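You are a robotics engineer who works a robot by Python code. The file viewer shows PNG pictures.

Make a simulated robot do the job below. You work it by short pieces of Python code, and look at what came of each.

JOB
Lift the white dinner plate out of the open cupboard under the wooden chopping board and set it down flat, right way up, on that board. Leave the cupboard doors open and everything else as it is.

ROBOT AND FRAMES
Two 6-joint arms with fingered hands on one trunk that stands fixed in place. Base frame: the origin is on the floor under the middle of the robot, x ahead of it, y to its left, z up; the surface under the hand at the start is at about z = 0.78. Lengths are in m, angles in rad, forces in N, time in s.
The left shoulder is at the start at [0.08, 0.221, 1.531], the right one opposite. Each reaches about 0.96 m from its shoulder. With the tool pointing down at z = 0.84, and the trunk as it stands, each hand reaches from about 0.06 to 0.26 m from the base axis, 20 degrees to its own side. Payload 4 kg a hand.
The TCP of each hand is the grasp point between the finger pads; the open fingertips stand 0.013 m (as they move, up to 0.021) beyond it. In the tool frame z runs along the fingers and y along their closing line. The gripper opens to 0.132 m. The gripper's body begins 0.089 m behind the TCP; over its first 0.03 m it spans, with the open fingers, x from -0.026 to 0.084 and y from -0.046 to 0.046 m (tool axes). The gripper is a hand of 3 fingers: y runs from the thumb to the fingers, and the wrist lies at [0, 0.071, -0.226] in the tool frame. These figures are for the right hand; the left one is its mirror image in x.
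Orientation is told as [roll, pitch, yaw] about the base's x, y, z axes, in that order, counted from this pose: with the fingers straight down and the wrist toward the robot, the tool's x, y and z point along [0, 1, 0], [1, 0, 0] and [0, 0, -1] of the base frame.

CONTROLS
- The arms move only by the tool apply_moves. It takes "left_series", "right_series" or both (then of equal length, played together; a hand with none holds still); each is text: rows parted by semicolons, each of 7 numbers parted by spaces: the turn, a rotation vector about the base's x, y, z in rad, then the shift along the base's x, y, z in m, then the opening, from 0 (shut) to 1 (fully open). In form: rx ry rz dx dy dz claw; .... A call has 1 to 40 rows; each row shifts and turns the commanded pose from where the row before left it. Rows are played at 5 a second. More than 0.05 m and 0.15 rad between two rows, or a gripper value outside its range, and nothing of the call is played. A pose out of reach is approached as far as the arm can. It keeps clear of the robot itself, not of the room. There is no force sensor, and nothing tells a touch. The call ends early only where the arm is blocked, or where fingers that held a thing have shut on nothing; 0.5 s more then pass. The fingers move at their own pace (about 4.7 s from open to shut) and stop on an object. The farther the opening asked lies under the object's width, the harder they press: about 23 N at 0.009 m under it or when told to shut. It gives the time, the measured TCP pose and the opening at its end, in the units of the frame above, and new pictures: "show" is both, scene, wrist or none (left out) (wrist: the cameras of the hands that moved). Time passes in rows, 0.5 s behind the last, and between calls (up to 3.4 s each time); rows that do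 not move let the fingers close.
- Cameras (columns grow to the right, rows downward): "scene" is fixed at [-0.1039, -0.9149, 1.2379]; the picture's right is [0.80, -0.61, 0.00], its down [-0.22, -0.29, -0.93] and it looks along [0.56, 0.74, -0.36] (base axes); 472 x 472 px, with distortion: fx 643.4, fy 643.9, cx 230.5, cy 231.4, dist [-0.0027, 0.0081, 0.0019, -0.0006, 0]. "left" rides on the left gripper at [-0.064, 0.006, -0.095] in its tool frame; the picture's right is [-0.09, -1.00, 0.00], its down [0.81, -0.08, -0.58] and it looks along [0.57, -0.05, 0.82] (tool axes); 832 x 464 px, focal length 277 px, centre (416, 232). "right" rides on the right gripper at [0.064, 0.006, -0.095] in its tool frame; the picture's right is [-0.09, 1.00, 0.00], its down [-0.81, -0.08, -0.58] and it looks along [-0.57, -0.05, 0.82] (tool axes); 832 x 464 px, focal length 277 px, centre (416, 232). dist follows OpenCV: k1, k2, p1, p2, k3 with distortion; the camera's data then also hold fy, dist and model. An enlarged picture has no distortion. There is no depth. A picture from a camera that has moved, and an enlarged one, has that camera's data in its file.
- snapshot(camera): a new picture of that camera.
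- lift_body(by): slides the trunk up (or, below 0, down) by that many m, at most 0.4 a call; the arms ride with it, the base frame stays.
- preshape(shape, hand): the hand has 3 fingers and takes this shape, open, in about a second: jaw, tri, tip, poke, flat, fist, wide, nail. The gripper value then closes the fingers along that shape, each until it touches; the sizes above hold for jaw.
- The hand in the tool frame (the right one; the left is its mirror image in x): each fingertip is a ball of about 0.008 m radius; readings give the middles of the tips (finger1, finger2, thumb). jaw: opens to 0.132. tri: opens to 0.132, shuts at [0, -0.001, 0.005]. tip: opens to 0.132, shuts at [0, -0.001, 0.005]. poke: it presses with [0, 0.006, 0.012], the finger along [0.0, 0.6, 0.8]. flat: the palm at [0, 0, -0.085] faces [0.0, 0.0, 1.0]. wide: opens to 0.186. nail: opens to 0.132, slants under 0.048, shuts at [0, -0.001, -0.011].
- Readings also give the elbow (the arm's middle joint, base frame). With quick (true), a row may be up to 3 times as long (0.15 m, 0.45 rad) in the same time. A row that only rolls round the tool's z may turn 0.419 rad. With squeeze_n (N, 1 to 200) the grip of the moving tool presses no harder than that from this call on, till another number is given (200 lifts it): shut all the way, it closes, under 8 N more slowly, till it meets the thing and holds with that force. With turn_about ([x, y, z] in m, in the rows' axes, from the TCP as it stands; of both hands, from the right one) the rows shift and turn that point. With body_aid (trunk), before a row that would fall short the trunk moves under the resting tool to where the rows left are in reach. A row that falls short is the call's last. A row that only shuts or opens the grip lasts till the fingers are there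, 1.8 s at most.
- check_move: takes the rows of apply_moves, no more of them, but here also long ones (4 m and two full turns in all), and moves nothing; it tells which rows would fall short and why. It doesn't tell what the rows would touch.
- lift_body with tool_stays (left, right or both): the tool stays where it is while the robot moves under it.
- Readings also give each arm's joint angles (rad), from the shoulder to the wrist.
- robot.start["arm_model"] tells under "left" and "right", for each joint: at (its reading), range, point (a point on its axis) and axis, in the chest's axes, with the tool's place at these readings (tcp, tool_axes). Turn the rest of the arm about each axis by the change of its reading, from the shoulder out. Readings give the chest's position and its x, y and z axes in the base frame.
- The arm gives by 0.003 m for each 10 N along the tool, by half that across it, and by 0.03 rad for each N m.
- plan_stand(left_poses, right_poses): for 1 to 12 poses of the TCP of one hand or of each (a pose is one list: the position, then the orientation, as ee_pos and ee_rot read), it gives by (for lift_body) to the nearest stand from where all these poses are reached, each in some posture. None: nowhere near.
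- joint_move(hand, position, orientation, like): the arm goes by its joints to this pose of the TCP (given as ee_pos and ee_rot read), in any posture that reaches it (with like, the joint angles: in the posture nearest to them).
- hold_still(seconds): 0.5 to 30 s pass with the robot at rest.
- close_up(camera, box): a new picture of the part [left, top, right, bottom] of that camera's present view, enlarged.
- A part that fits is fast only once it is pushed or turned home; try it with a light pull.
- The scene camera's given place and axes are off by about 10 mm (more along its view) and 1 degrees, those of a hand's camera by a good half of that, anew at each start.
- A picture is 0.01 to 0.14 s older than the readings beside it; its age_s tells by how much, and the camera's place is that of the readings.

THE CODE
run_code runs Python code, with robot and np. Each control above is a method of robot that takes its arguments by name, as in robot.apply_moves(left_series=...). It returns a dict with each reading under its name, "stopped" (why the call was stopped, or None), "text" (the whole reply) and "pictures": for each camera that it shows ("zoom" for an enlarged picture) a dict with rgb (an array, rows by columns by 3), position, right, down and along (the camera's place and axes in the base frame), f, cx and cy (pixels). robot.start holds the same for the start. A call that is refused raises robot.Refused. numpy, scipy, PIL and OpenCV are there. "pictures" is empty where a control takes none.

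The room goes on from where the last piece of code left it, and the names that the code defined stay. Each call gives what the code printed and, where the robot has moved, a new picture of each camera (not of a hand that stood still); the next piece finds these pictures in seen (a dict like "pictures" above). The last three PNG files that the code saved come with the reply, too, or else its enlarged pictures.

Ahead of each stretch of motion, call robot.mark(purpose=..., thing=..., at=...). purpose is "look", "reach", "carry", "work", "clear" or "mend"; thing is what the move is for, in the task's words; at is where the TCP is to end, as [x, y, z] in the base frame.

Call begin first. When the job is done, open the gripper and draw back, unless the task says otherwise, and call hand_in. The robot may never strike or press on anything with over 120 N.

Request:
begin()

```text
The code runs in /workdir/runs/start0.
clock: 0.0
left_ee_pos: [0.6333, 0.2488, 0.9507]
left_ee_rot: [0.0, 0.003, -0.001]
left_gripper_width: 0.132
left_shape: jaw
left_fingertips: [[-0.0116, 0.0738, 0.0055], [0.0123, 0.074, 0.0052], [0.0001, -0.0749, 0.004]]
left_joint angles: [0.045, 0.82, 0.0, 0.492, -0.033, -2.009, -0.049]
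left_elbow: [0.3813, 0.234, 1.3017]
right_ee_pos: [0.6317, -0.2571, 0.95]
right_ee_rot: [0.001, 0.001, 0.001]
right_gripper_width: 0.132
right_shape: jaw
right_fingertips: [[0.0117, 0.0731, 0.0058], [-0.0121, 0.0739, 0.0055], [0.0006, -0.0755, 0.0044]]
right_joint angles: [0.058, 0.801, 0.0, 0.531, -0.04, -2.026, -0.061]
right_elbow: [0.3745, -0.2373, 1.2967]
trunk travel left (down, up): [-0.783, 0.057]
chest position: [0.0053, -0.0008, 1.5295]
chest axes: [[1.0, -0.0002, -0.0039], [0.0002, 1.0, 0.0], [0.0039, 0.0, 1.0]]
at 0 s; pictures: scene, right, left
```

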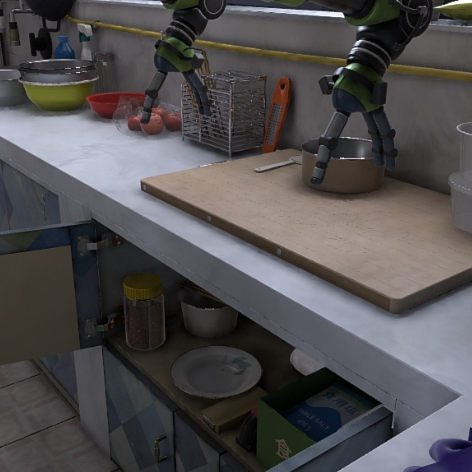

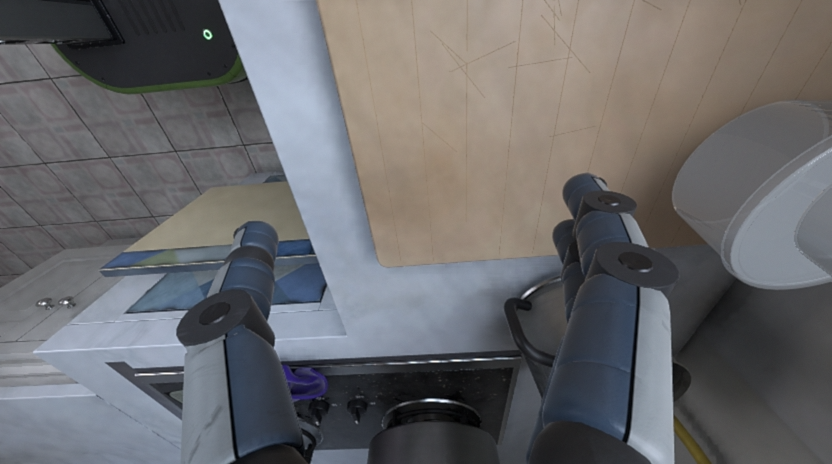

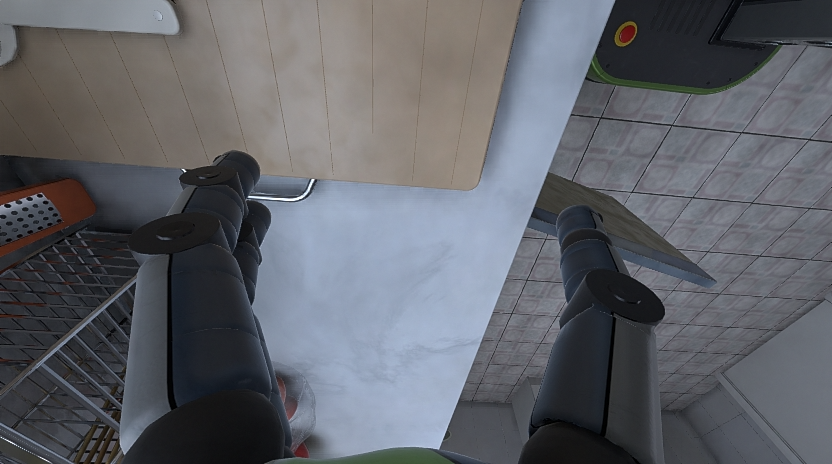

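```python
import json
print(robot.start.keys())
print(robot.start['arm_model'])
for k,v in robot.start['pictures'].items():
    print(k,{a:b for a,b in v.items() if a!='rgb'})
from PIL import Image
z1=robot.close_up(camera='scene',box=[80,230,400,472])
Image.fromarray(z1['pictures']['zoom']['rgb']).save('a.png')
z2=robot.close_up(camera='scene',box=[155,320,275,440])
Image.fromarray(z2['pictures']['zoom']['rgb']).save('b.png')
z3=robot.close_up(camera='scene',box=[130,60,472,330])
Image.fromarray(z3['pictures']['zoom']['rgb']).save('c.png')
for z in (z1,z2,z3): print({a:b for a,b in z['pictures']['zoom'].items() if a!='rgb'}, z['pictures']['zoom']['rgb'].shape)
```

```text
dict_keys(['stopped', 'text', 'clock', 'left_ee_pos', 'left_ee_rot', 'left_gripper_width', 'left_shape', 'left_fingertips', 'left_joint angles', 'left_elbow', 'right_ee_pos', 'right_ee_rot', 'right_gripper_width', 'right_shape', 'right_fingertips', 'right_joint angles', 'right_elbow', 'trunk travel left (down, up)', 'chest position', 'chest axes', 'pictures', 'arm_model'])
{'left': {'at': [0.04573, 0.82048, 0.0, 0.49306, -0.03246, -2.00852, -0.04887], 'range': [[-1.8675, 1.8675], [-1.15192, 2.16421], [0.0, 0.0], [0.03491, 2.56563], [-2.86234, 2.86234], [-2.00713, 2.00713], [-3.00197, 3.00197]], 'point': [[0.0737, 0.2209, 0.104], [0.0741, 0.2209, 0.0004], [0.1566, 0.2246, -0.076], [0.3748, 0.2346, -0.2263], [0.4712, 0.239, -0.2905], [0.6961, 0.2493, -0.3488], [0.6514, 0.2493, -0.4027]], 'axis': [[-0.0039, 0.0, 1.0], [0.0458, -0.999, 0.0002], [0.0, 0.0, 0.0], [0.0458, -0.999, 0.0002], [-0.967, -0.0443, 0.2507], [0.0376, -0.9988, -0.0313], [0.638, -0.0001, 0.77]], 'slides': [False, False, False, False, False, False, False], 'tcp': [0.6268, 0.2493, -0.5749], 'tool_axes': [[0.0, 1.0, 0.0001], [1.0, 0.0, 0.0062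], [0.0062, 0.0001, -1.0]]}, 'right': {'at': [0.05725, 0.80093, 0.0, 0.53058, -0.04067, -2.02598, -0.06161], 'range': [[-1.8675, 1.8675], [-1.15192, 2.16421], [0.0, 0.0], [0.03491, 2.56563], [-2.86234, 2.86234], [-2.00713, 2.00713], [-3.00197, 3.00197]], 'point': [[0.0737, -0.2208, 0.104], [0.0741, -0.2208, 0.0004], [0.155, -0.2254, -0.0776], [0.3702, -0.2377, -0.2322], [0.4676, -0.2433, -0.2946], [0.6933, -0.2562, -0.3489], [0.6487, -0.2562, -0.4028]], 'axis': [[0.0039, 0.0, -1.0], [-0.0572, -0.9984, -0.0002], [0.0, 0.0, 0.0], [-0.0572, -0.9984, -0.0002], [0.9708, -0.0555, -0.2333], [-0.0477, -0.9981, 0.0393], [-0.638, 0.0002, -0.7701]], 'slides': [False, False, False, False, False, False, False], 'tcp': [0.6241, -0.2562, -0.5749], 'tool_axes': [[0.0002, 1.0, 0.0], [1.0, -0.0002, 0.0063], [0.0063, 0.0, -1.0]]}}
scene {'position': array([-0.1039, -0.9149,  1.2379]), 'right': array([ 0.7961, -0.6051,  0.    ]), 'down': array([-0.2175, -0.2862, -0.9331]), 'along': array([ 0.5647,  0.7429, -0.3595]), 'f': 643.4, 'cx': 230.5, 'cy': 231.4, 'fy': 643.9, 'dist': array([-0.0027,  0.0081,  0.0019, -0.0006,  0.    ]), 'model': 'radial', 'age_s': 0.061}
right {'position': array([ 0.6377, -0.1921,  1.0451]), 'right': array([ 0.9955, -0.095 , -0.0018]), 'down': array([-0.0767, -0.814 ,  0.5759]), 'along': array([-0.0562, -0.5732, -0.8175]), 'f': 277.1, 'cx': 416.0, 'cy': 232.0, 'age_s': 0.032}
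left {'position': array([0.6387, 0.1856, 1.0457]), 'right': array([-0.9955, -0.0943, -0.001 ]), 'down': array([-0.0777,  0.814 ,  0.5756]), 'along': array([-0.0535,  0.5732, -0.8177]), 'f': 277.1, 'cx': 416.0, 'cy': 232.0, 'age_s': 0.041}
{'position': array([-0.1039, -0.9149,  1.2379]), 'right': array([ 0.7961, -0.6051,  0.    ]), 'down': array([-0.2175, -0.2862, -0.9331]), 'along': array([ 0.5647,  0.7429, -0.3595]), 'f': 948.8, 'cx': 221.8, 'cy': 112.7, 'age_s': 0.061} (472, 472, 3)
{'position': array([-0.1039, -0.9149,  1.2379]), 'right': array([ 0.7961, -0.6051,  0.    ]), 'down': array([-0.2175, -0.2862, -0.9331]), 'along': array([ 0.5647,  0.7429, -0.3595]), 'f': 2531.5, 'cx': 296.7, 'cy': -347.5, 'age_s': 0.061} (472, 472, 3)
{'position': array([-0.1039, -0.9149,  1.2379]), 'right': array([ 0.7961, -0.6051,  0.    ]), 'down': array([-0.2175, -0.2862, -0.9331]), 'along': array([ 0.5647,  0.7429, -0.3595]), 'f': 886.6, 'cx': 138.5, 'cy': 286.4, 'age_s': 0.061} (472, 472, 3)
at 0 s; pictures: a.png, b.png, c.png
```

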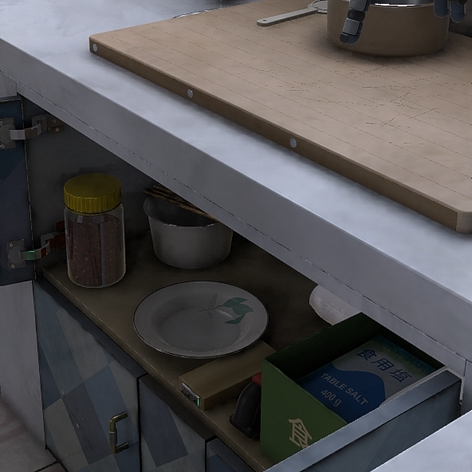

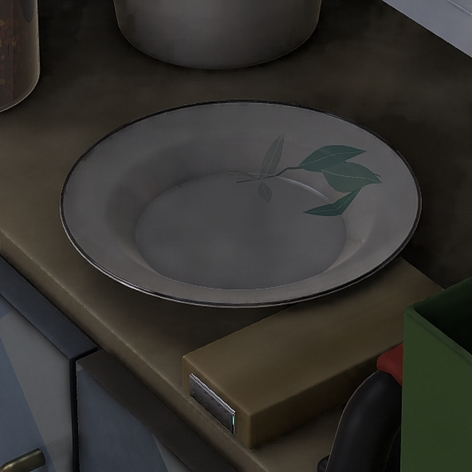

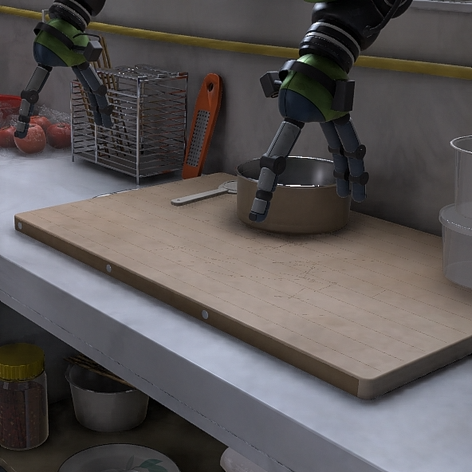

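```python
import cv2
from scipy.spatial.transform import Rotation as R
P0=robot.start['pictures']
def ray(c,u,v):
    if 'dist' in c:
        K=np.array([[c['f'],0,c['cx']],[0,c.get('fy',c['f']),c['cy']],[0,0,1]])
        x,y=cv2.undistortPoints(np.array([[[u,v]]],float),K,np.array(c['dist']))[0,0]
    else:
        x=(u-c['cx'])/c['f'];y=(v-c['cy'])/c['f']
    d=np.array(c['right'])*x+np.array(c['down'])*y+np.array(c['along'])
    return np.array(c['position']),d/np.linalg.norm(d)
def onplane(c,u,v,val,ax=2):
    o,d=ray(c,u,v);return o+d*(val-o[ax])/d[ax]
def tri(*rs):
    A=np.zeros((3,3));b=np.zeros(3)
    for o,d in rs:
        M=np.eye(3)-np.outer(d,d);A+=M;b+=M@o
    p=np.linalg.solve(A,b)
    return p,[np.linalg.norm(np.cross(p-o,d)) for o,d in rs]
def proj(c,p):
    q=np.atleast_2d(p)-np.array(c['position'])
    z=q@np.array(c['along'])
    return np.stack([c['cx']+c['f']*(q@np.array(c['right']))/z,c['cy']+c['f']*(q@np.array(c['down']))/z],1)
np.set_printoptions(precision=4,suppress=True,linewidth=160)
S=P0['scene'];L=P0['left'];Rr=P0['right']
print('board corner left',tri(ray(S,141,180),ray(L,478,189)))
print('board corner right',tri(ray(S,396,300),ray(Rr,381,266)))
for z in(0.78,0.76,0.75,0.74):
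    print(z,'counter edge',onplane(L,617,0,z),onplane(L,441,447,z),onplane(Rr,219,0,z),onplane(Rr,345,334,z),onplane(S,0,138,z),onplane(S,459,394,z))
def zoom(cam,box,name=None,gain=1.0,scale=2):
    z=robot.close_up(camera=cam,box=box)['pictures']['zoom']
    if name:
        im=(255*np.clip(z['rgb']/255.,0,1)**(1/gain)).astype(np.uint8)
        Image.fromarray(im).resize((im.shape[1]*scale,im.shape[0]*scale),Image.BICUBIC).save(name)
    return z
za=zoom('scene',[0,190,200,390],'a.png',1.6)
zb=zoom('scene',[60,300,232,472],'b.png',1.6)
zc=zoom('scene',[200,272,400,472],'c.png',1.6)
```

```text
board corner left (array([0.5709, 0.2914, 0.8297]), [np.float64(0.005851243105287394), np.float64(0.005851243105287469)])
board corner right (array([ 0.5807, -0.4001,  0.8142]), [np.float64(0.003671740353530083), np.float64(0.003671740353530048)])
0.78 counter edge [0.4935 0.1495 0.78  ] [0.493  1.0419 0.78  ] [ 0.4948 -0.1562  0.78  ] [ 0.4889 -0.5639  0.78  ] [0.5325 1.1334 0.78  ] [ 0.5064 -0.5639  0.78  ]
0.76 counter edge [0.4826 0.1468 0.76  ] [0.482  1.1064 0.76  ] [ 0.4841 -0.1535  0.76  ] [ 0.4777 -0.5919  0.76  ] [0.5603 1.2229 0.76  ] [ 0.533  -0.5486  0.76  ]
0.75 counter edge [0.4771 0.1454 0.75  ] [0.4765 1.1386 0.75  ] [ 0.4787 -0.1521  0.75  ] [ 0.4721 -0.6059  0.75  ] [0.5742 1.2676 0.75  ] [ 0.5463 -0.5409  0.75  ]
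0.74 counter edge [0.4717 0.1441 0.74  ] [0.471  1.1708 0.74  ] [ 0.4733 -0.1508  0.74  ] [ 0.4665 -0.62    0.74  ] [0.5881 1.3124 0.74  ] [ 0.5597 -0.5333  0.74  ]
at 0 s; pictures: a.png, b.png, c.png
```

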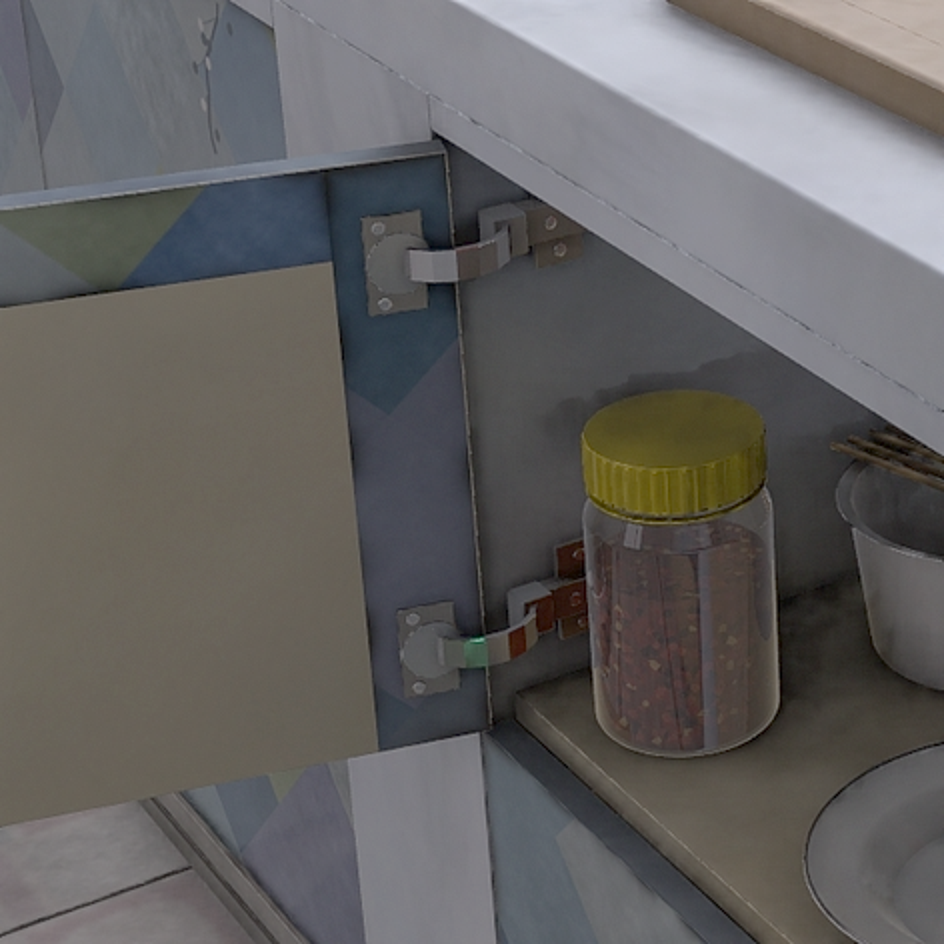

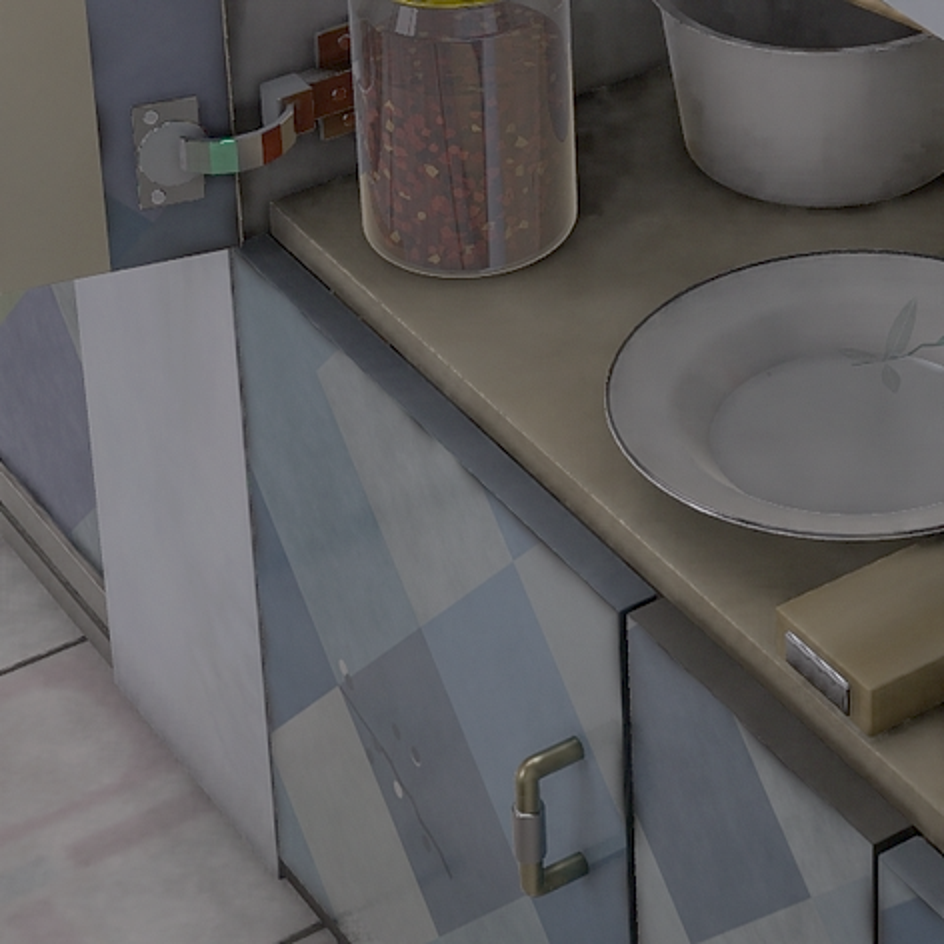

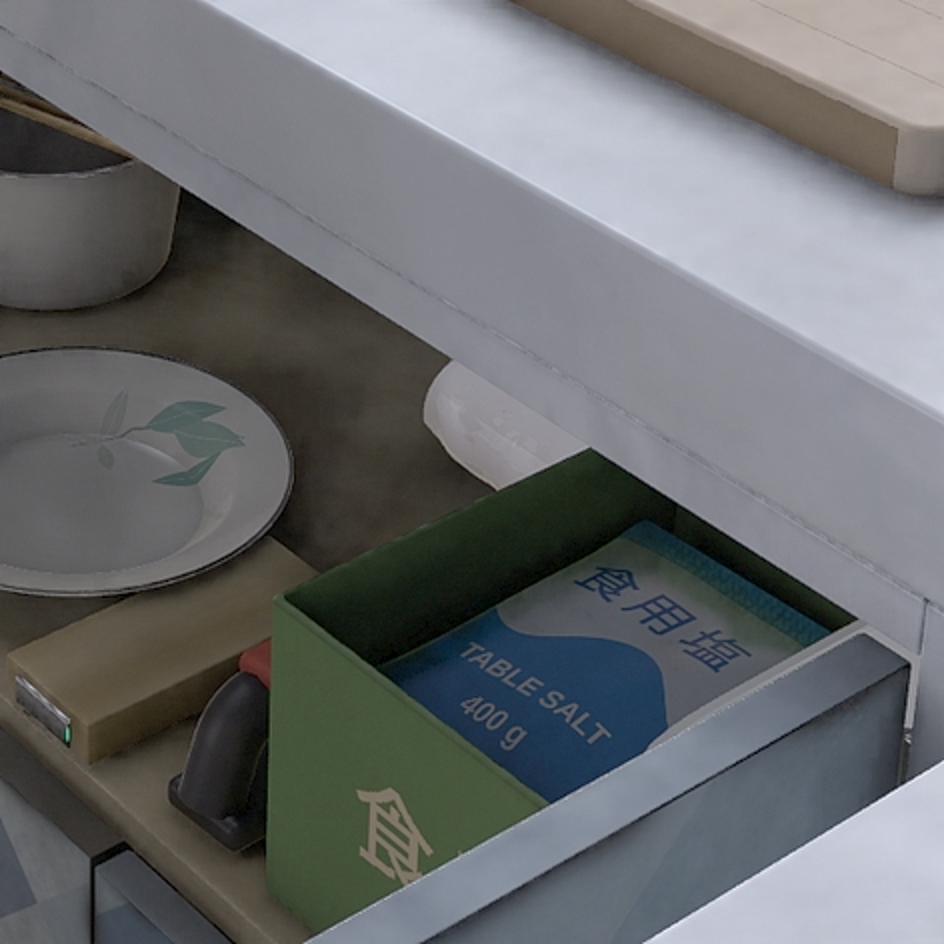

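```python
R0=np.array([[0,1,0],[1,0,0],[0,0,-1.]]).T
def rotm(rpy): return R.from_euler('xyz',rpy).as_matrix()@R0
def rpy_of(M): return R.from_matrix(M@R0.T).as_euler('xyz')
st=robot.start
def tips(st,h): return np.array(st[h+'_ee_pos'])+np.array(st[h+'_fingertips'])@rotm(st[h+'_ee_rot']).T
def show(z,name,pts=None,gain=1.4,scale=2,lines=None):
    im=(255*np.clip(z['rgb']/255.,0,1)**(1/gain)).astype(np.uint8)
    im=cv2.resize(im,None,fx=scale,fy=scale,interpolation=cv2.INTER_CUBIC)
    if pts is not None:
        for u,v in proj(z,pts): cv2.circle(im,(int((u+.5)*scale),int((v+.5)*scale)),2,(255,0,0),-1)
    if lines is not None:
        for l in lines:
            cv2.polylines(im,[((proj(z,l)+.5)*scale).astype(np.int32)],False,(255,255,0),1)
    Image.fromarray(im).save(name)
zl=zoom('scene',[125,60,235,170]);show(zl,'a.png',tips(st,'left'))
zr=zoom('scene',[300,100,410,210]);show(zr,'b.png',tips(st,'right'))
show(L,'c.png',tips(st,'left'))
print(tips(st,'left'),tips(st,'right'))
```

```text
[[0.7071 0.2371 0.945 ]
 [0.7073 0.261  0.9453]
 [0.5584 0.249  0.9469]] [[ 0.7048 -0.2453  0.9441]
 [ 0.7056 -0.2691  0.9444]
 [ 0.5562 -0.2566  0.9457]]
at 0 s; pictures: a.png, b.png, c.png
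```

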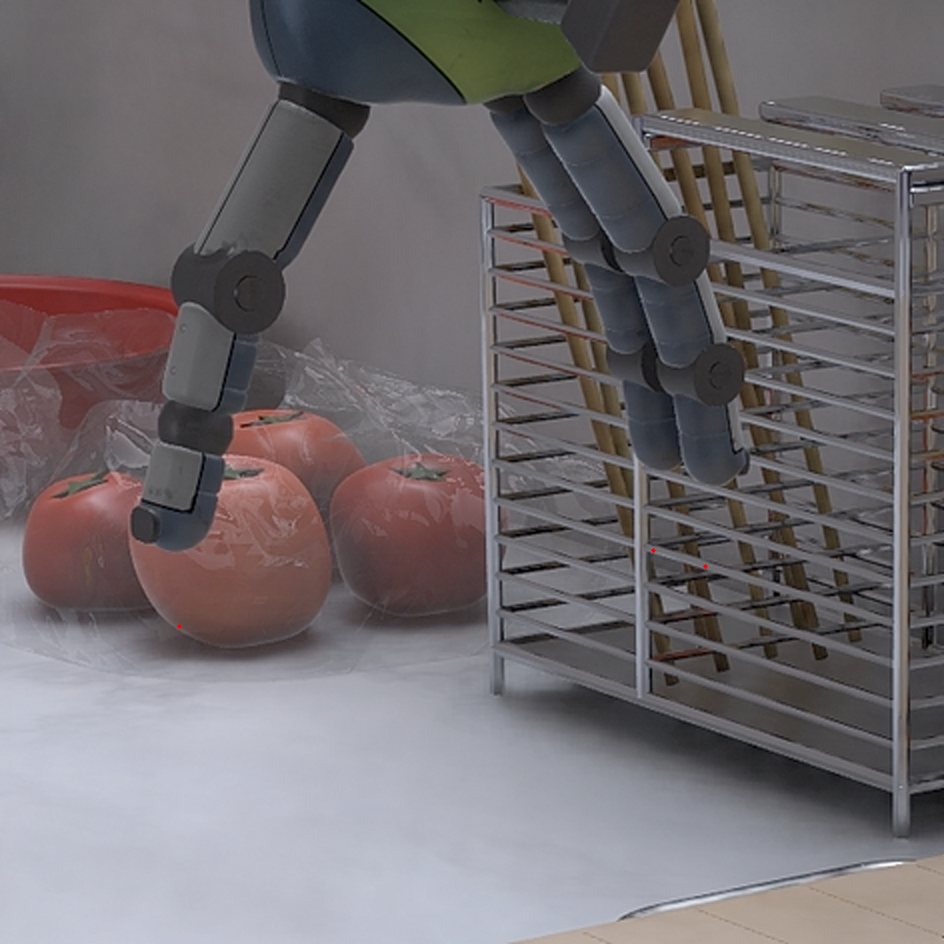

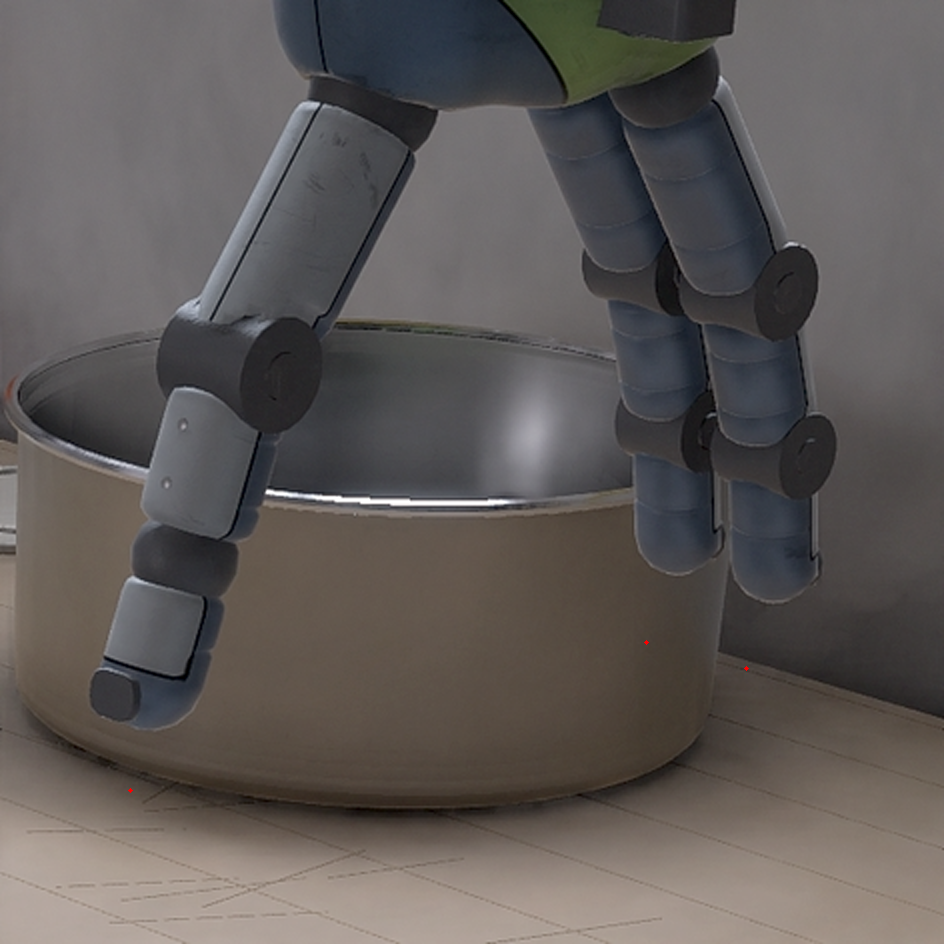

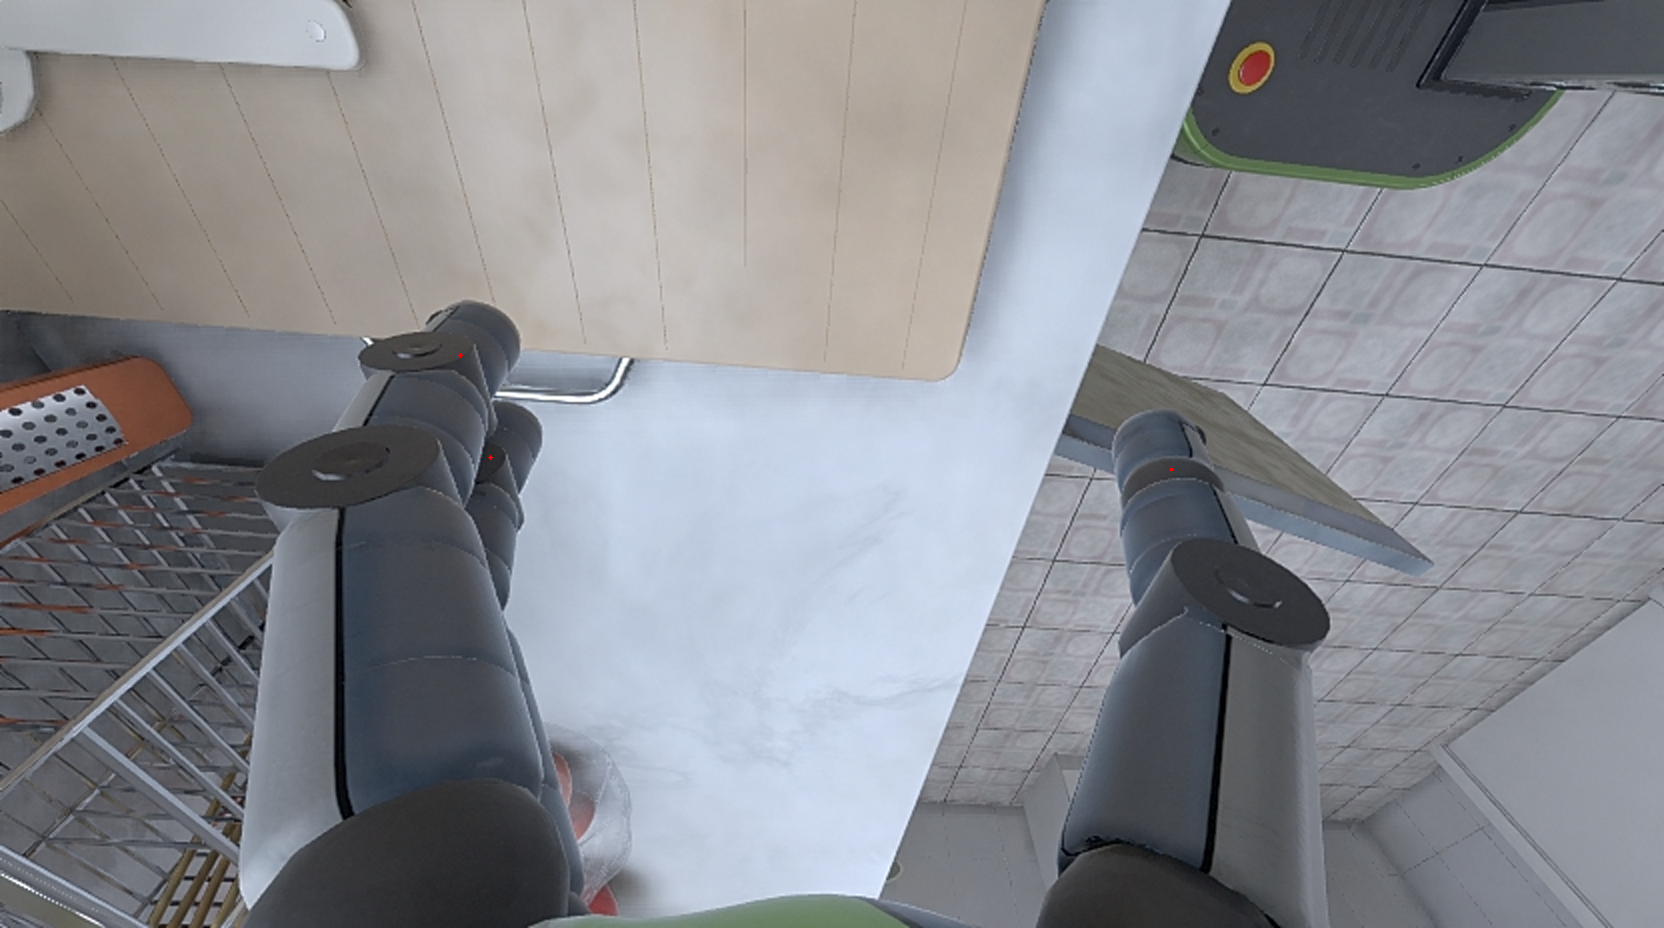

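```python
from scipy.optimize import least_squares
def corr(c,x):
    c=dict(c);M=R.from_rotvec(x[:3]).as_matrix()
    for k in('right','down','along'): c[k]=M@np.array(c[k])
    c['position']=np.array(c['position'])+x[3:6];return c
def px(u,v,s=2): return (u/s-.5,v/s-.5)
obs=[(zl,tips(st,'left'),[(711,452),(660,438),(172,517)]),(zr,tips(st,'right'),[(677,533),(774,560),(153,688)])]
def res(x):
    r=[]
    for z,P,uv in obs:
        r+=list(((proj(corr(z,x),P)-np.array([px(*a) for a in uv]))/3).ravel())
    r+=list(x[:3]/0.015)+list(x[3:]/0.01)
    return r
sol=least_squares(res,np.zeros(6));xs=sol.x;print(xs,np.round(sol.fun,1))
Sc=corr(S,xs)
print('board corner left',tri(ray(Sc,141,180),ray(L,478,189)))
print('board corner right',tri(ray(Sc,396,300),ray(Rr,381,266)))
for z in(0.78,0.77,0.76,0.75):
    print(z,'counter edge',onplane(L,617,0,z),onplane(Rr,219,0,z),onplane(Rr,345,334,z),onplane(Sc,0,138,z),onplane(Sc,459,394,z))
A=corr(za,xs);B=corr(zb,xs);C=corr(zc,xs)
print('floor pts',onplane(B,*px(278,878),0),onplane(B,*px(115,683),0))
for X in (0.48,0.49,0.5):
    print(X,'opening top left',onplane(A,*px(432,130),X,0),'lower door top left',onplane(B,*px(232,250),X,0),'lower door top right',onplane(B,*px(620,614),X,0),'lowerR door',onplane(B,*px(880,850),X,0),'opening top right',onplane(C,*px(922,655),X,0))
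```

```text
[-0.0145  0.0135 -0.0008  0.0056  0.0112 -0.0027] [-0.2  0.4 -0.5 -0.1  0.9 -0.1 -0.5  0.2  0.3  0.  -0.1 -0.4 -1.   0.9 -0.1  0.6  1.1 -0.3]
board corner left (array([0.568 , 0.2995, 0.803 ]), [np.float64(4.1218211598488945e-05), np.float64(4.1218211598465296e-05)])
board corner right (array([ 0.5749, -0.4056,  0.8027]), [np.float64(0.0011652257381772882), np.float64(0.0011652257381774233)])
0.78 counter edge [0.4935 0.1495 0.78  ] [ 0.4948 -0.1562  0.78  ] [ 0.4889 -0.5639  0.78  ] [0.4812 0.9688 0.78  ] [ 0.4855 -0.5716  0.78  ]
0.77 counter edge [0.488  0.1481 0.77  ] [ 0.4894 -0.1548  0.77  ] [ 0.4833 -0.5779  0.77  ] [0.4939 1.0099 0.77  ] [ 0.4984 -0.5643  0.77  ]
0.76 counter edge [0.4826 0.1468 0.76  ] [ 0.4841 -0.1535  0.76  ] [ 0.4777 -0.5919  0.76  ] [0.5067 1.0511 0.76  ] [ 0.5112 -0.557   0.76  ]
0.75 counter edge [0.4771 0.1454 0.75  ] [ 0.4787 -0.1521  0.75  ] [ 0.4721 -0.6059  0.75  ] [0.5194 1.0922 0.75  ] [ 0.524  -0.5497  0.75  ]
floor pts [0.4803 0.3987 0.    ] [0.4803 0.5846 0.    ]
0.48 opening top left [0.48   0.3819 0.7106] lower door top left [0.48   0.3856 0.3689] lower door top right [0.48   0.0597 0.3686] lowerR door [ 0.48   -0.109   0.3719] opening top right [ 0.48   -0.4917  0.71  ]
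0.49 opening top left [0.49   0.4041 0.7015] lower door top left [0.49   0.4079 0.354 ] lower door top right [0.49   0.0764 0.3536] lowerR door [ 0.49   -0.0953  0.357 ] opening top right [ 0.49   -0.4846  0.701 ]
0.5 opening top left [0.5    0.4263 0.6924] lower door top left [0.5    0.4302 0.339 ] lower door top right [0.5    0.093  0.3386] lowerR door [ 0.5    -0.0816  0.3421] opening top right [ 0.5    -0.4775  0.6919]
at 0 s; pictures: none, as the robot has not moved
```

```python
zp=zoom('scene',[165,320,269,424],'a.png',1.6)
Pp=corr(zp,xs)
for Z in (0.355,0.365,0.375):
    print(Z,'shelf front edge',onplane(B,*px(272,203),Z),onplane(B,*px(600,508),Z),onplane(B,*px(940,822),Z),'stop bottom',onplane(B,*px(868,736),Z),'jar bottom near',onplane(B,*px(480,277),Z),'tub',onplane(B,*px(840,208),Z))
print('left door top',onplane(L,717,283,0.70),onplane(L,710,287,0.70),onplane(L,530,223,0.70),'bottom',onplane(L,612,196,0.36))
print('right door top',onplane(Rr,101,269,0.70),onplane(Rr,105,276,0.70),onplane(Rr,314,256,0.70),'bottom',onplane(Rr,209,188,0.36))
print('pot',onplane(Sc,345,193,0.803),onplane(Sc,303,180,0.803),onplane(Sc,384,180,0.803),'knife',onplane(Sc,255,171,0.805),onplane(L,180,33,0.81),'tubs',onplane(Sc,452,222,0.803),onplane(Rr,673,200,0.803))
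print('board far',onplane(Sc,292,149,0.803),onplane(L,0,155,0.803))
```

```text
0.355 shelf front edge [0.5231 0.4321 0.355 ] [0.5194 0.1375 0.355 ] [ 0.5171 -0.095   0.355 ] stop bottom [ 0.5239 -0.0418  0.355 ] jar bottom near [0.5685 0.3171 0.355 ] tub [0.733  0.2655 0.355 ]
0.365 shelf front edge [0.516  0.4169 0.365 ] [0.5124 0.1256 0.365 ] [ 0.5101 -0.1042  0.365 ] stop bottom [ 0.5169 -0.0516  0.365 ] jar bottom near [0.5609 0.3033 0.365 ] tub [0.7236 0.2523 0.365 ]
0.375 shelf front edge [0.509  0.4017 0.375 ] [0.5053 0.1138 0.375 ] [ 0.5031 -0.1133  0.375 ] stop bottom [ 0.5098 -0.0614  0.375 ] jar bottom near [0.5533 0.2894 0.375 ] tub [0.7142 0.239  0.375 ]
left door top [0.0814 0.4866 0.7   ] [0.0866 0.4971 0.7   ] [0.4484 0.3955 0.7   ] bottom [0.0648 0.4933 0.36  ]
right door top [ 0.0779 -0.4603  0.7   ] [ 0.0726 -0.4761  0.7   ] [ 0.4445 -0.466   0.7   ] bottom [ 0.0431 -0.4736  0.36  ]
pot [ 0.8598 -0.0375  0.803 ] [0.8518 0.0809 0.803 ] [ 0.9938 -0.028   0.803 ] knife [0.8068 0.1934 0.805 ] [0.8016 0.1988 0.81  ] tubs [ 0.8944 -0.2724  0.803 ] [ 0.8771 -0.3472  0.803 ]
board far [1.0112 0.2917 0.803 ] [1.0023 0.3071 0.803 ]
at 0 s; pictures: a.png
```

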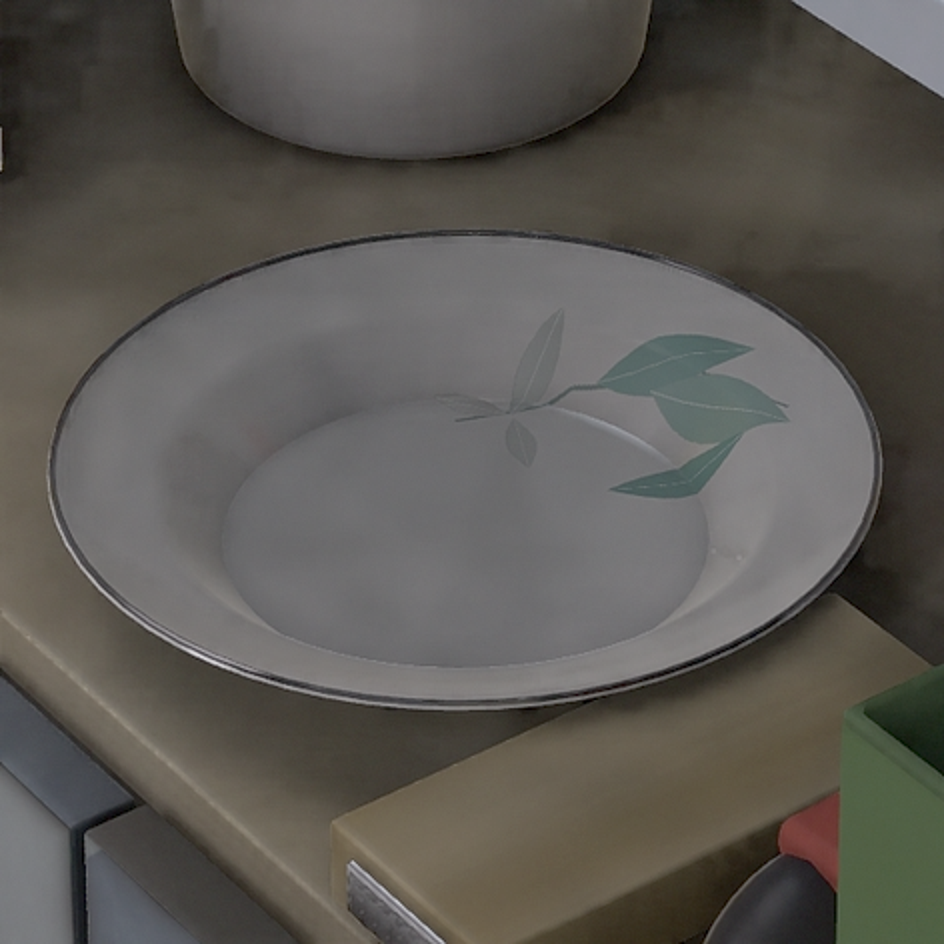

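```python
def fitc(pts):
    pts=np.array(pts)[:,:2]
    s=least_squares(lambda c:np.linalg.norm(pts-c[:2],axis=1)-c[2],[*pts.mean(0),0.1]);return s.x,np.abs(s.fun).max()
rim=[(49,480),(70,400),(130,331),(250,265),(460,230),(660,256),(800,325),(870,410),(882,465),(850,555),(760,632),(600,690),(450,703),(300,685),(170,635),(80,560)]
well=[(222,540),(245,478),(330,422),(440,398),(560,407),(650,447),(700,500),(708,540)]
for Z in (0.385,0.395,0.405,0.415):
    print(Z,fitc([onplane(Pp,*px(*a),Z) for a in rim]))
for Z in (0.355,0.365,0.375,0.385):
    print('well',Z,fitc([onplane(Pp,*px(*a),Z) for a in well]))
for Z in (0.385,0.39,0.395):
    print('stop top',onplane(Pp,*px(332,822),Z),onplane(Pp,*px(835,594),Z),onplane(B,*px(868,690),Z))
```

```text
0.385 (array([0.6295, 0.1087, 0.1041]), np.float64(0.0009765522292026069))
0.395 (array([0.621 , 0.0968, 0.1029]), np.float64(0.0009650658252283034))
0.405 (array([0.6124, 0.0849, 0.1017]), np.float64(0.000953579421238443))
0.415 (array([0.6038, 0.073 , 0.1004]), np.float64(0.0009420930169205671))
well 0.355 (array([0.6329, 0.1147, 0.0622]), np.float64(0.0005051099311210103))
well 0.365 (array([0.6246, 0.1032, 0.0615]), np.float64(0.0004993712254493729))
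well 0.375 (array([0.6163, 0.0916, 0.0608]), np.float64(0.0004936325199589309))
well 0.385 (array([0.608 , 0.08  , 0.0601]), np.float64(0.0004878938144674966))
stop top [0.5182 0.0082 0.385 ] [0.6652 0.0055 0.385 ] [ 0.5176 -0.0508  0.385 ]
stop top [0.5146 0.0029 0.39  ] [0.6607 0.0002 0.39  ] [ 0.514  -0.0558  0.39  ]
stop top [ 0.5109 -0.0025  0.395 ] [ 0.6562 -0.0052  0.395 ] [ 0.5104 -0.0609  0.395 ]
at 0 s; pictures: none, as the robot has not moved
```

```python
from scipy.spatial.transform import Slerp, RotationSpline
from scipy.interpolate import CubicSpline, PchipInterpolator
def pose(st,h): return np.array(st[h+'_ee_pos']),np.array(st[h+'_ee_rot'])
def path(wps,n,ease=True,knots=None):
    # wps: list of (pos,rpy,claw); smooth path in n rows
    W=np.array([[*p,*r,c] for p,r,c in wps])
    if knots is None:
        d=np.maximum(np.linalg.norm(np.diff(W[:,:3],axis=0),axis=1),np.linalg.norm(np.diff(W[:,3:6],axis=0),axis=1)/4)+1e-6
        knots=np.r_[0,np.cumsum(d)]/d.sum()
    t=np.linspace(0,1,n+1)
    if ease: t=0.3*t+0.7*(1-np.cos(np.pi*t))/2
    return PchipInterpolator(knots,W)(t)
def rows(Q):
    out=[]
    for a,b in zip(Q[:-1],Q[1:]):
        rv=(R.from_euler('xyz',b[3:6])*R.from_euler('xyz',a[3:6]).inv()).as_rotvec()
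        out.append(' '.join('%.5f'%v for v in [*rv,*(b[:3]-a[:3]),min(1,max(0,b[6]))]))
    return '; '.join(out)
pl,rl=pose(st,'left');pr,rr=pose(st,'right')
QL=path([(pl,rl,1),([0.48,0.18,0.94],[0,-0.8,-0.15],0.5),([0.41,0.145,0.86],[0,-1.2,-0.22],0.3)],18)
QR=path([(pr,rr,1),(pr+[0,0,0.03],[0,-0.9,0],1)],18)
print(robot.check_move(left_series=rows(QL),right_series=rows(QR))['text'])
print(robot.plan_stand(left_poses=[[0.41,0.145,0.46,0,-1.2,-0.22],[0.54,0.115,0.385,0,-1.2,-0.22],[0.54,0.115,0.385,0,-1.4,-0.22],[0.53,0.115,0.44,0,-1.6,-0.22],[0.30,0.08,0.46,0,-1.5,-1.05]],right_poses=[[0.6317,-0.257,0.98,0,-0.9,0]]*5)['text'])
AM=robot.start['arm_model']
def fk(h,q,chest):
    m=AM[h];T=np.eye(4);pts=[]
    for i in range(7):
        p=np.array(m['point'][i]);a=np.array(m['axis'][i])
        pts.append(T[:3,:3]@p+T[:3,3])
        M=R.from_rotvec(a*(q[i]-m['at'][i])).as_matrix();Ti=np.eye(4);Ti[:3,:3]=M;Ti[:3,3]=p-M@p;T=T@Ti
    CA=np.array(robot.start['chest axes']).T
    return CA@(T[:3,:3]@np.array(m['tcp'])+T[:3,3])+chest,CA@T[:3,:3]@np.array(m['tool_axes']).T,np.array(pts)@CA.T+chest
def ik(h,p,rpy,chest,q0):
    idx=[0,1,3,4,5,6]
    def f(x):
        q=np.zeros(7);q[idx]=x;P,M,_=fk(h,q,chest)
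        return np.r_[P-p,0.3*R.from_matrix(M@rotm(rpy).T).as_rotvec()]
    s=least_squares(f,np.array(q0)[idx]);q=np.zeros(7);q[idx]=s.x;return q,np.linalg.norm(s.fun)
ch=np.array(st['chest position'])
q=st['right_joint angles']
for dz in (0,-0.2,-0.4,-0.45):
    q,e=ik('right',pr+[0,0,0.03],[0,-0.9,0],ch+[0,0,dz],q);print('R',dz,q,round(e,4),fk('right',q,ch+[0,0,dz])[2][3])
q=st['left_joint angles']
for w in QL[::3]:
    q,e=ik('left',w[:3],w[3:6],ch,q);print('L',q,round(e,4),fk('left',q,ch)[2][3])
for w in [[0.41,0.145,0.46,0,-1.2,-0.22],[0.54,0.115,0.385,0,-1.2,-0.22],[0.54,0.115,0.385,0,-1.4,-0.22],[0.53,0.115,0.44,0,-1.6,-0.22],[0.42,0.11,0.45,0,-1.5,-0.6],[0.30,0.08,0.46,0,-1.5,-1.05]]:
    q,e=ik('left',np.array(w[:3]),w[3:6],ch+[0,0,-.4],q);print('L low',q,round(e,4),fk('left',q,ch+[0,0,-.4])[2][[3,5]].ravel())
```

```text
left hand would fall short: row 1, 2, 3, 4, 5, 6, 7, 8, 9, 10, 11, 12 (row 1: joint 5 at its end (1 is at the shoulder); short by 0.005 m and 0.017 rad; another posture of the arm reaches the last pose; with body_aid the robot looks for a place from which the rows are in reach)
right hand would fall short: row 2, 8 (row 2: joint 5 at its end (1 is at the shoulder); short by 0.003 m and 0.035 rad; another posture of the arm reaches the last pose; with body_aid the robot looks for a place from which the rows are in reach)
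left fingertips at the last pose, as now bent (base frame): [[0.436, 0.127, 0.929], [0.441, 0.15, 0.929], [0.385, 0.15, 0.79]]
right fingertips at the last pose, as now bent (base frame): [[0.679, -0.244, 1.038], [0.679, -0.268, 1.038], [0.585, -0.256, 0.921]]
by: None
R 0 [ 0.0842  0.1058  0.      1.6188  0.0169 -1.5233 -0.0834] 0.0 [ 0.1564 -0.2281  1.1607]
R -0.2 [ 0.0842  0.2757  0.      2.0134  0.0195 -2.0878 -0.0729] 0.0 [ 0.2175 -0.2333  0.9791]
R -0.4 [ 0.0842  0.6972  0.      2.1001  0.0326 -2.5958 -0.0547] 0.0 [ 0.3483 -0.2443  0.8665]
R -0.45 [ 0.0842  0.825   0.      2.0714  0.0392 -2.6949 -0.0472] 0.0 [ 0.3795 -0.247   0.853 ]
L [ 0.046   0.8809  0.      0.3684 -0.0325 -1.9496 -0.0479] 0.0 [0.3925 0.2344 1.3203]
L [ 0.0299  0.5578  0.      0.9821 -0.0348 -2.1136 -0.064 ] 0.0 [0.31   0.2269 1.2316]
L [-0.0009  0.2505  0.      1.4576 -0.0256 -2.0554 -0.0746] 0.0 [0.2092 0.2199 1.1758]
L [-0.0448 -0.0621  0.      1.7887 -0.0054 -1.7983 -0.0746] 0.0 [0.094  0.2194 1.1531]
L [-0.1027 -0.3329  0.      1.9157  0.0125 -1.389  -0.0646] 0.0 [-0.0068  0.2289  1.1629]
L [-0.1719 -0.4672  0.      1.7864  0.0144 -0.9239 -0.036 ] 0.0 [-0.0535  0.2431  1.1778]
L [-0.2268 -0.4903  0.      1.6439 -0.0055 -0.6516  0.0105] 0.0 [-0.06    0.2522  1.181 ]
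L low [-0.2268 -0.4903  0.      1.6439 -0.0055 -0.6516  0.0105] 0.0 [-0.06    0.2522  0.781   0.2297  0.1853  0.6077]
L low [-0.2267 -0.0379  0.      1.0226 -0.0072 -0.4827  0.0124] 0.0 [0.1025 0.2147 0.7535 0.3597 0.1553 0.5327]
L low [-0.2274  0.0015  0.      0.8159 -0.0426 -0.1155  0.0482] 0.0 [0.117  0.2114 0.7548 0.3347 0.1609 0.493 ]
L low [-0.2375 -0.1085  0.      0.9823  0.4592  0.0314 -0.448 ] 0.0 [0.0766 0.2207 0.7528 0.3079 0.1647 0.5041]
L low [ 0.0898 -0.3621  0.      1.3151  1.0779 -0.5457 -1.5304] 0.0 [-0.0175  0.2113  0.7656  0.2383  0.2343  0.5365]
L low [ 0.4302 -0.4623  0.      1.4092  0.9369 -1.0937 -1.9989] 0.0 [-0.0417  0.1645  0.7771  0.1905  0.271   0.5465]
at 0 s; pictures: scene
```

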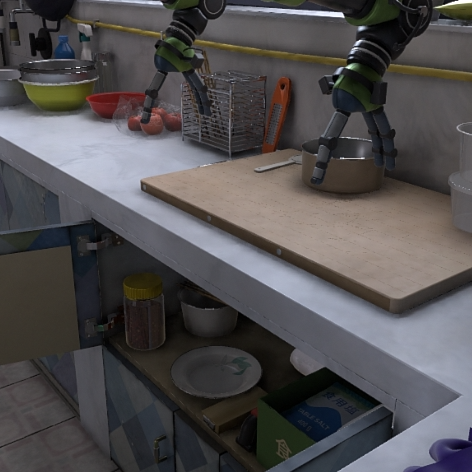

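```python
def jpath(h,q0,wps,chest,n,c0,c1,knots=None):
    qs=[np.array(q0)]
    for p,r in wps:
        q,e=ik(h,np.array(p),r,chest,qs[-1]);assert e<1e-3,e;qs.append(q)
    qs=np.array(qs)
    if knots is None:
        d=np.linalg.norm(np.diff(qs,axis=0),axis=1);knots=np.r_[0,np.cumsum(d)]/d.sum()
    t=np.linspace(0,1,n+1);s=0.4*t+0.6*(1-np.cos(np.pi*t))/2
    J=PchipInterpolator(knots,qs)(s);Q=[]
    for q,tt in zip(J,t):
        P,M,_=fk(h,q,chest);Q.append([*P,*rpy_of(M),c0+(c1-c0)*tt])
    return np.array(Q),J
QL,JL=jpath('left',st['left_joint angles'],[([0.50,0.21,0.935],[0,-0.85,-0.2]),([0.415,0.184,0.86],[0,-1.2,-0.4])],ch,20,1,0.28)
QR,JR=jpath('right',st['right_joint angles'],[([0.47,-0.225,0.935],[0,-0.8,0.3]),([0.36,-0.19,0.86],[0,-1.2,1.05])],ch,20,1,1)
QL[0,:6]=[*pl,*rl];QR[0,:6]=[*pr,*rr]
print(np.c_[QL,JL[:,5]][::2]);print(np.c_[QR,JR[:,5]][::2]);print(JR[-1],fk('right',JR[-1],ch)[2][[3,5]])
print(robot.check_move(left_series=rows(QL),right_series=rows(QR))['text'])
```

```text
[[ 0.6333  0.2488  0.9507  0.      0.003  -0.001   1.     -2.009 ]
 [ 0.631   0.2479  0.9385  0.0033 -0.0981 -0.003   0.928  -1.9948]
 [ 0.6247  0.2461  0.9281  0.0033 -0.2453 -0.0118  0.856  -1.9579]
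 [ 0.6053  0.2415  0.9285 -0.0001 -0.4267 -0.0334  0.784  -1.8866]
 [ 0.5741  0.2336  0.9396 -0.0023 -0.613  -0.0741  0.712  -1.7765]
 [ 0.5374  0.2225  0.9482  0.0007 -0.7657 -0.1348  0.64   -1.635 ]
 [ 0.4996  0.2099  0.9347 -0.0001 -0.8504 -0.2006  0.568  -1.4796]
 [ 0.4688  0.1955  0.9127 -0.0384 -0.9374 -0.2571  0.496  -1.2945]
 [ 0.4476  0.1849  0.8969 -0.0701 -1.0591 -0.3043  0.424  -1.0895]
 [ 0.4299  0.1824  0.8788 -0.0491 -1.1537 -0.3531  0.352  -0.9117]
 [ 0.415   0.184   0.86    0.     -1.2    -0.4     0.28   -0.7891]]
[[ 0.6317 -0.2571  0.95    0.001   0.001   0.001   1.     -2.026 ]
 [ 0.6232 -0.257   0.9239 -0.003  -0.132   0.0037  1.     -1.9671]
 [ 0.6006 -0.2544  0.8993  0.0015 -0.3068  0.0235  1.     -1.8817]
 [ 0.5556 -0.2482  0.8961  0.0112 -0.496   0.0691  1.     -1.7789]
 [ 0.5038 -0.2382  0.9156  0.0135 -0.6639  0.1517  1.     -1.6707]
 [ 0.4721 -0.2272  0.9342  0.0028 -0.7807  0.2685  1.     -1.5698]
 [ 0.4663 -0.2192  0.9349  0.0033 -0.8583  0.4123  1.     -1.4834]
 [ 0.4518 -0.2132  0.929   0.0132 -0.9479  0.6069  1.     -1.4113]
 [ 0.4242 -0.2082  0.91    0.0113 -1.04    0.806   1.     -1.357 ]
 [ 0.3899 -0.2005  0.8832  0.0043 -1.1283  0.9598  1.     -1.3206]
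 [ 0.36   -0.19    0.86   -0.     -1.2     1.05    1.     -1.2997]]
[ 0.5975 -0.3134  0.      1.5321  0.521  -1.2997 -1.8108] [[ 0.0136 -0.1769  1.1612]
 [ 0.2681 -0.3501  1.0076]]
every row is in reach
left fingertips at the last pose, as now bent (base frame): [[0.437, 0.161, 0.929], [0.446, 0.183, 0.929], [0.392, 0.193, 0.79]]
right fingertips at the last pose, as now bent (base frame): [[0.363, -0.156, 0.929], [0.384, -0.168, 0.929], [0.346, -0.209, 0.791]]
at 0 s; pictures: scene
```

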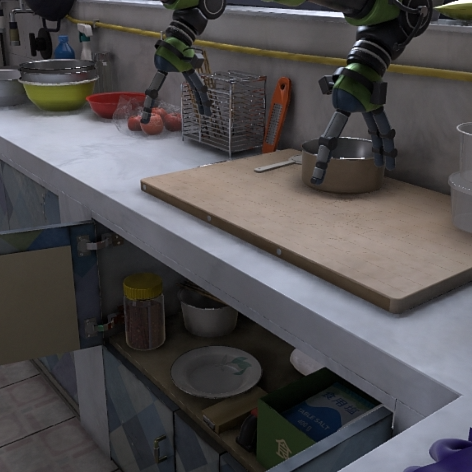

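```python
def lead(p0,r0,p1,r1,c0,c1,n):
    t=np.linspace(0,1,n+1);s=(1-np.cos(np.pi*t))/2;sp=1-(1-t)**2
    Q=np.zeros((n+1,7));p1=np.array(p1);r1=np.array(r1)
    Q[:,:2]=p0[:2]+s[:,None]*(p1-p0)[:2];Q[:,2]=p0[2]+(0.6*s+0.4*t)*(p1-p0)[2]
    Q[:,3]=r0[0]+s*(r1-r0)[0];Q[:,4]=r0[1]+sp*(r1-r0)[1];Q[:,5]=r0[2]+s*(r1-r0)[2];Q[:,6]=c0+(c1-c0)*t
    return Q
QL=lead(pl,rl,[0.415,0.184,0.86],[0,-1.2,-0.4],1,0.28,20)
QR=lead(pr,rr,[0.36,-0.19,0.86],[0,-1.2,1.05],1,1,20)
def joints(h,Q,q,chest):
    J=[]
    for w in Q:
        q,e=ik(h,w[:3],w[3:6],chest,q);J.append([*q,e])
    return np.array(J)
print(joints('left',QL,st['left_joint angles'],ch)[:,5],joints('right',QR,st['right_joint angles'],ch)[:,5])
print('right thumb',np.array([w[:3]+rotm(w[3:6])@[0,-.084,0] for w in QR])[::2])
print(robot.check_move(left_series=rows(QL),right_series=rows(QR))['text'])
```

```text
[-1.9496 -2.0341 -2.0158 -1.9682 -1.903  -1.8249 -1.7369 -1.6414 -1.5407 -1.4374 -1.3346 -1.2352 -1.1421 -1.0579 -0.9847 -0.9238 -0.8756 -0.8393 -0.8138
 -0.7975 -0.7891] [-1.9633 -2.0363 -2.0179 -1.9707 -1.9055 -1.8269 -1.7383 -1.6437 -1.5481 -1.4577 -1.3792 -1.3182 -1.2779 -1.2579 -1.2545 -1.2618 -1.2741 -1.2868 -1.2965
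 -1.3011 -1.2997]
right thumb [[ 0.5477 -0.2572  0.9501]
 [ 0.5432 -0.2576  0.9262]
 [ 0.5298 -0.2584  0.9025]
 [ 0.5085 -0.2581  0.8798]
 [ 0.4813 -0.2554  0.8586]
 [ 0.4507 -0.2498  0.8392]
 [ 0.4192 -0.2416  0.822 ]
 [ 0.39   -0.2325  0.8074]
 [ 0.3661 -0.2242  0.7956]
 [ 0.3503 -0.2184  0.787 ]
 [ 0.3449 -0.2164  0.7817]]
left hand would fall short: row 1, 2, 3, 4, 5, 6, 7, 8, 9, 10, 11, 12, 13 (row 1: joint 5 at its end (1 is at the shoulder); short by 0.002 m and 0.105 rad; another posture of the arm reaches the last pose; with body_aid the robot looks for a place from which the rows are in reach)
right hand would fall short: row 1, 2, 3, 4, 5, 6, 7, 8, 9, 10, 11, 12, 13, 14, 15, 16, 17, 18 (row 1: joint 5 at its end (1 is at the shoulder); short by 0.003 m and 0.105 rad; another posture of the arm reaches the last pose; with body_aid the robot looks for a place from which the rows are in reach)
left fingertips at the last pose, as now bent (base frame): [[0.437, 0.161, 0.929], [0.447, 0.183, 0.929], [0.392, 0.193, 0.79]]
right fingertips at the last pose, as now bent (base frame): [[0.363, -0.156, 0.93], [0.383, -0.168, 0.93], [0.345, -0.209, 0.791]]
at 0 s; pictures: scene
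```

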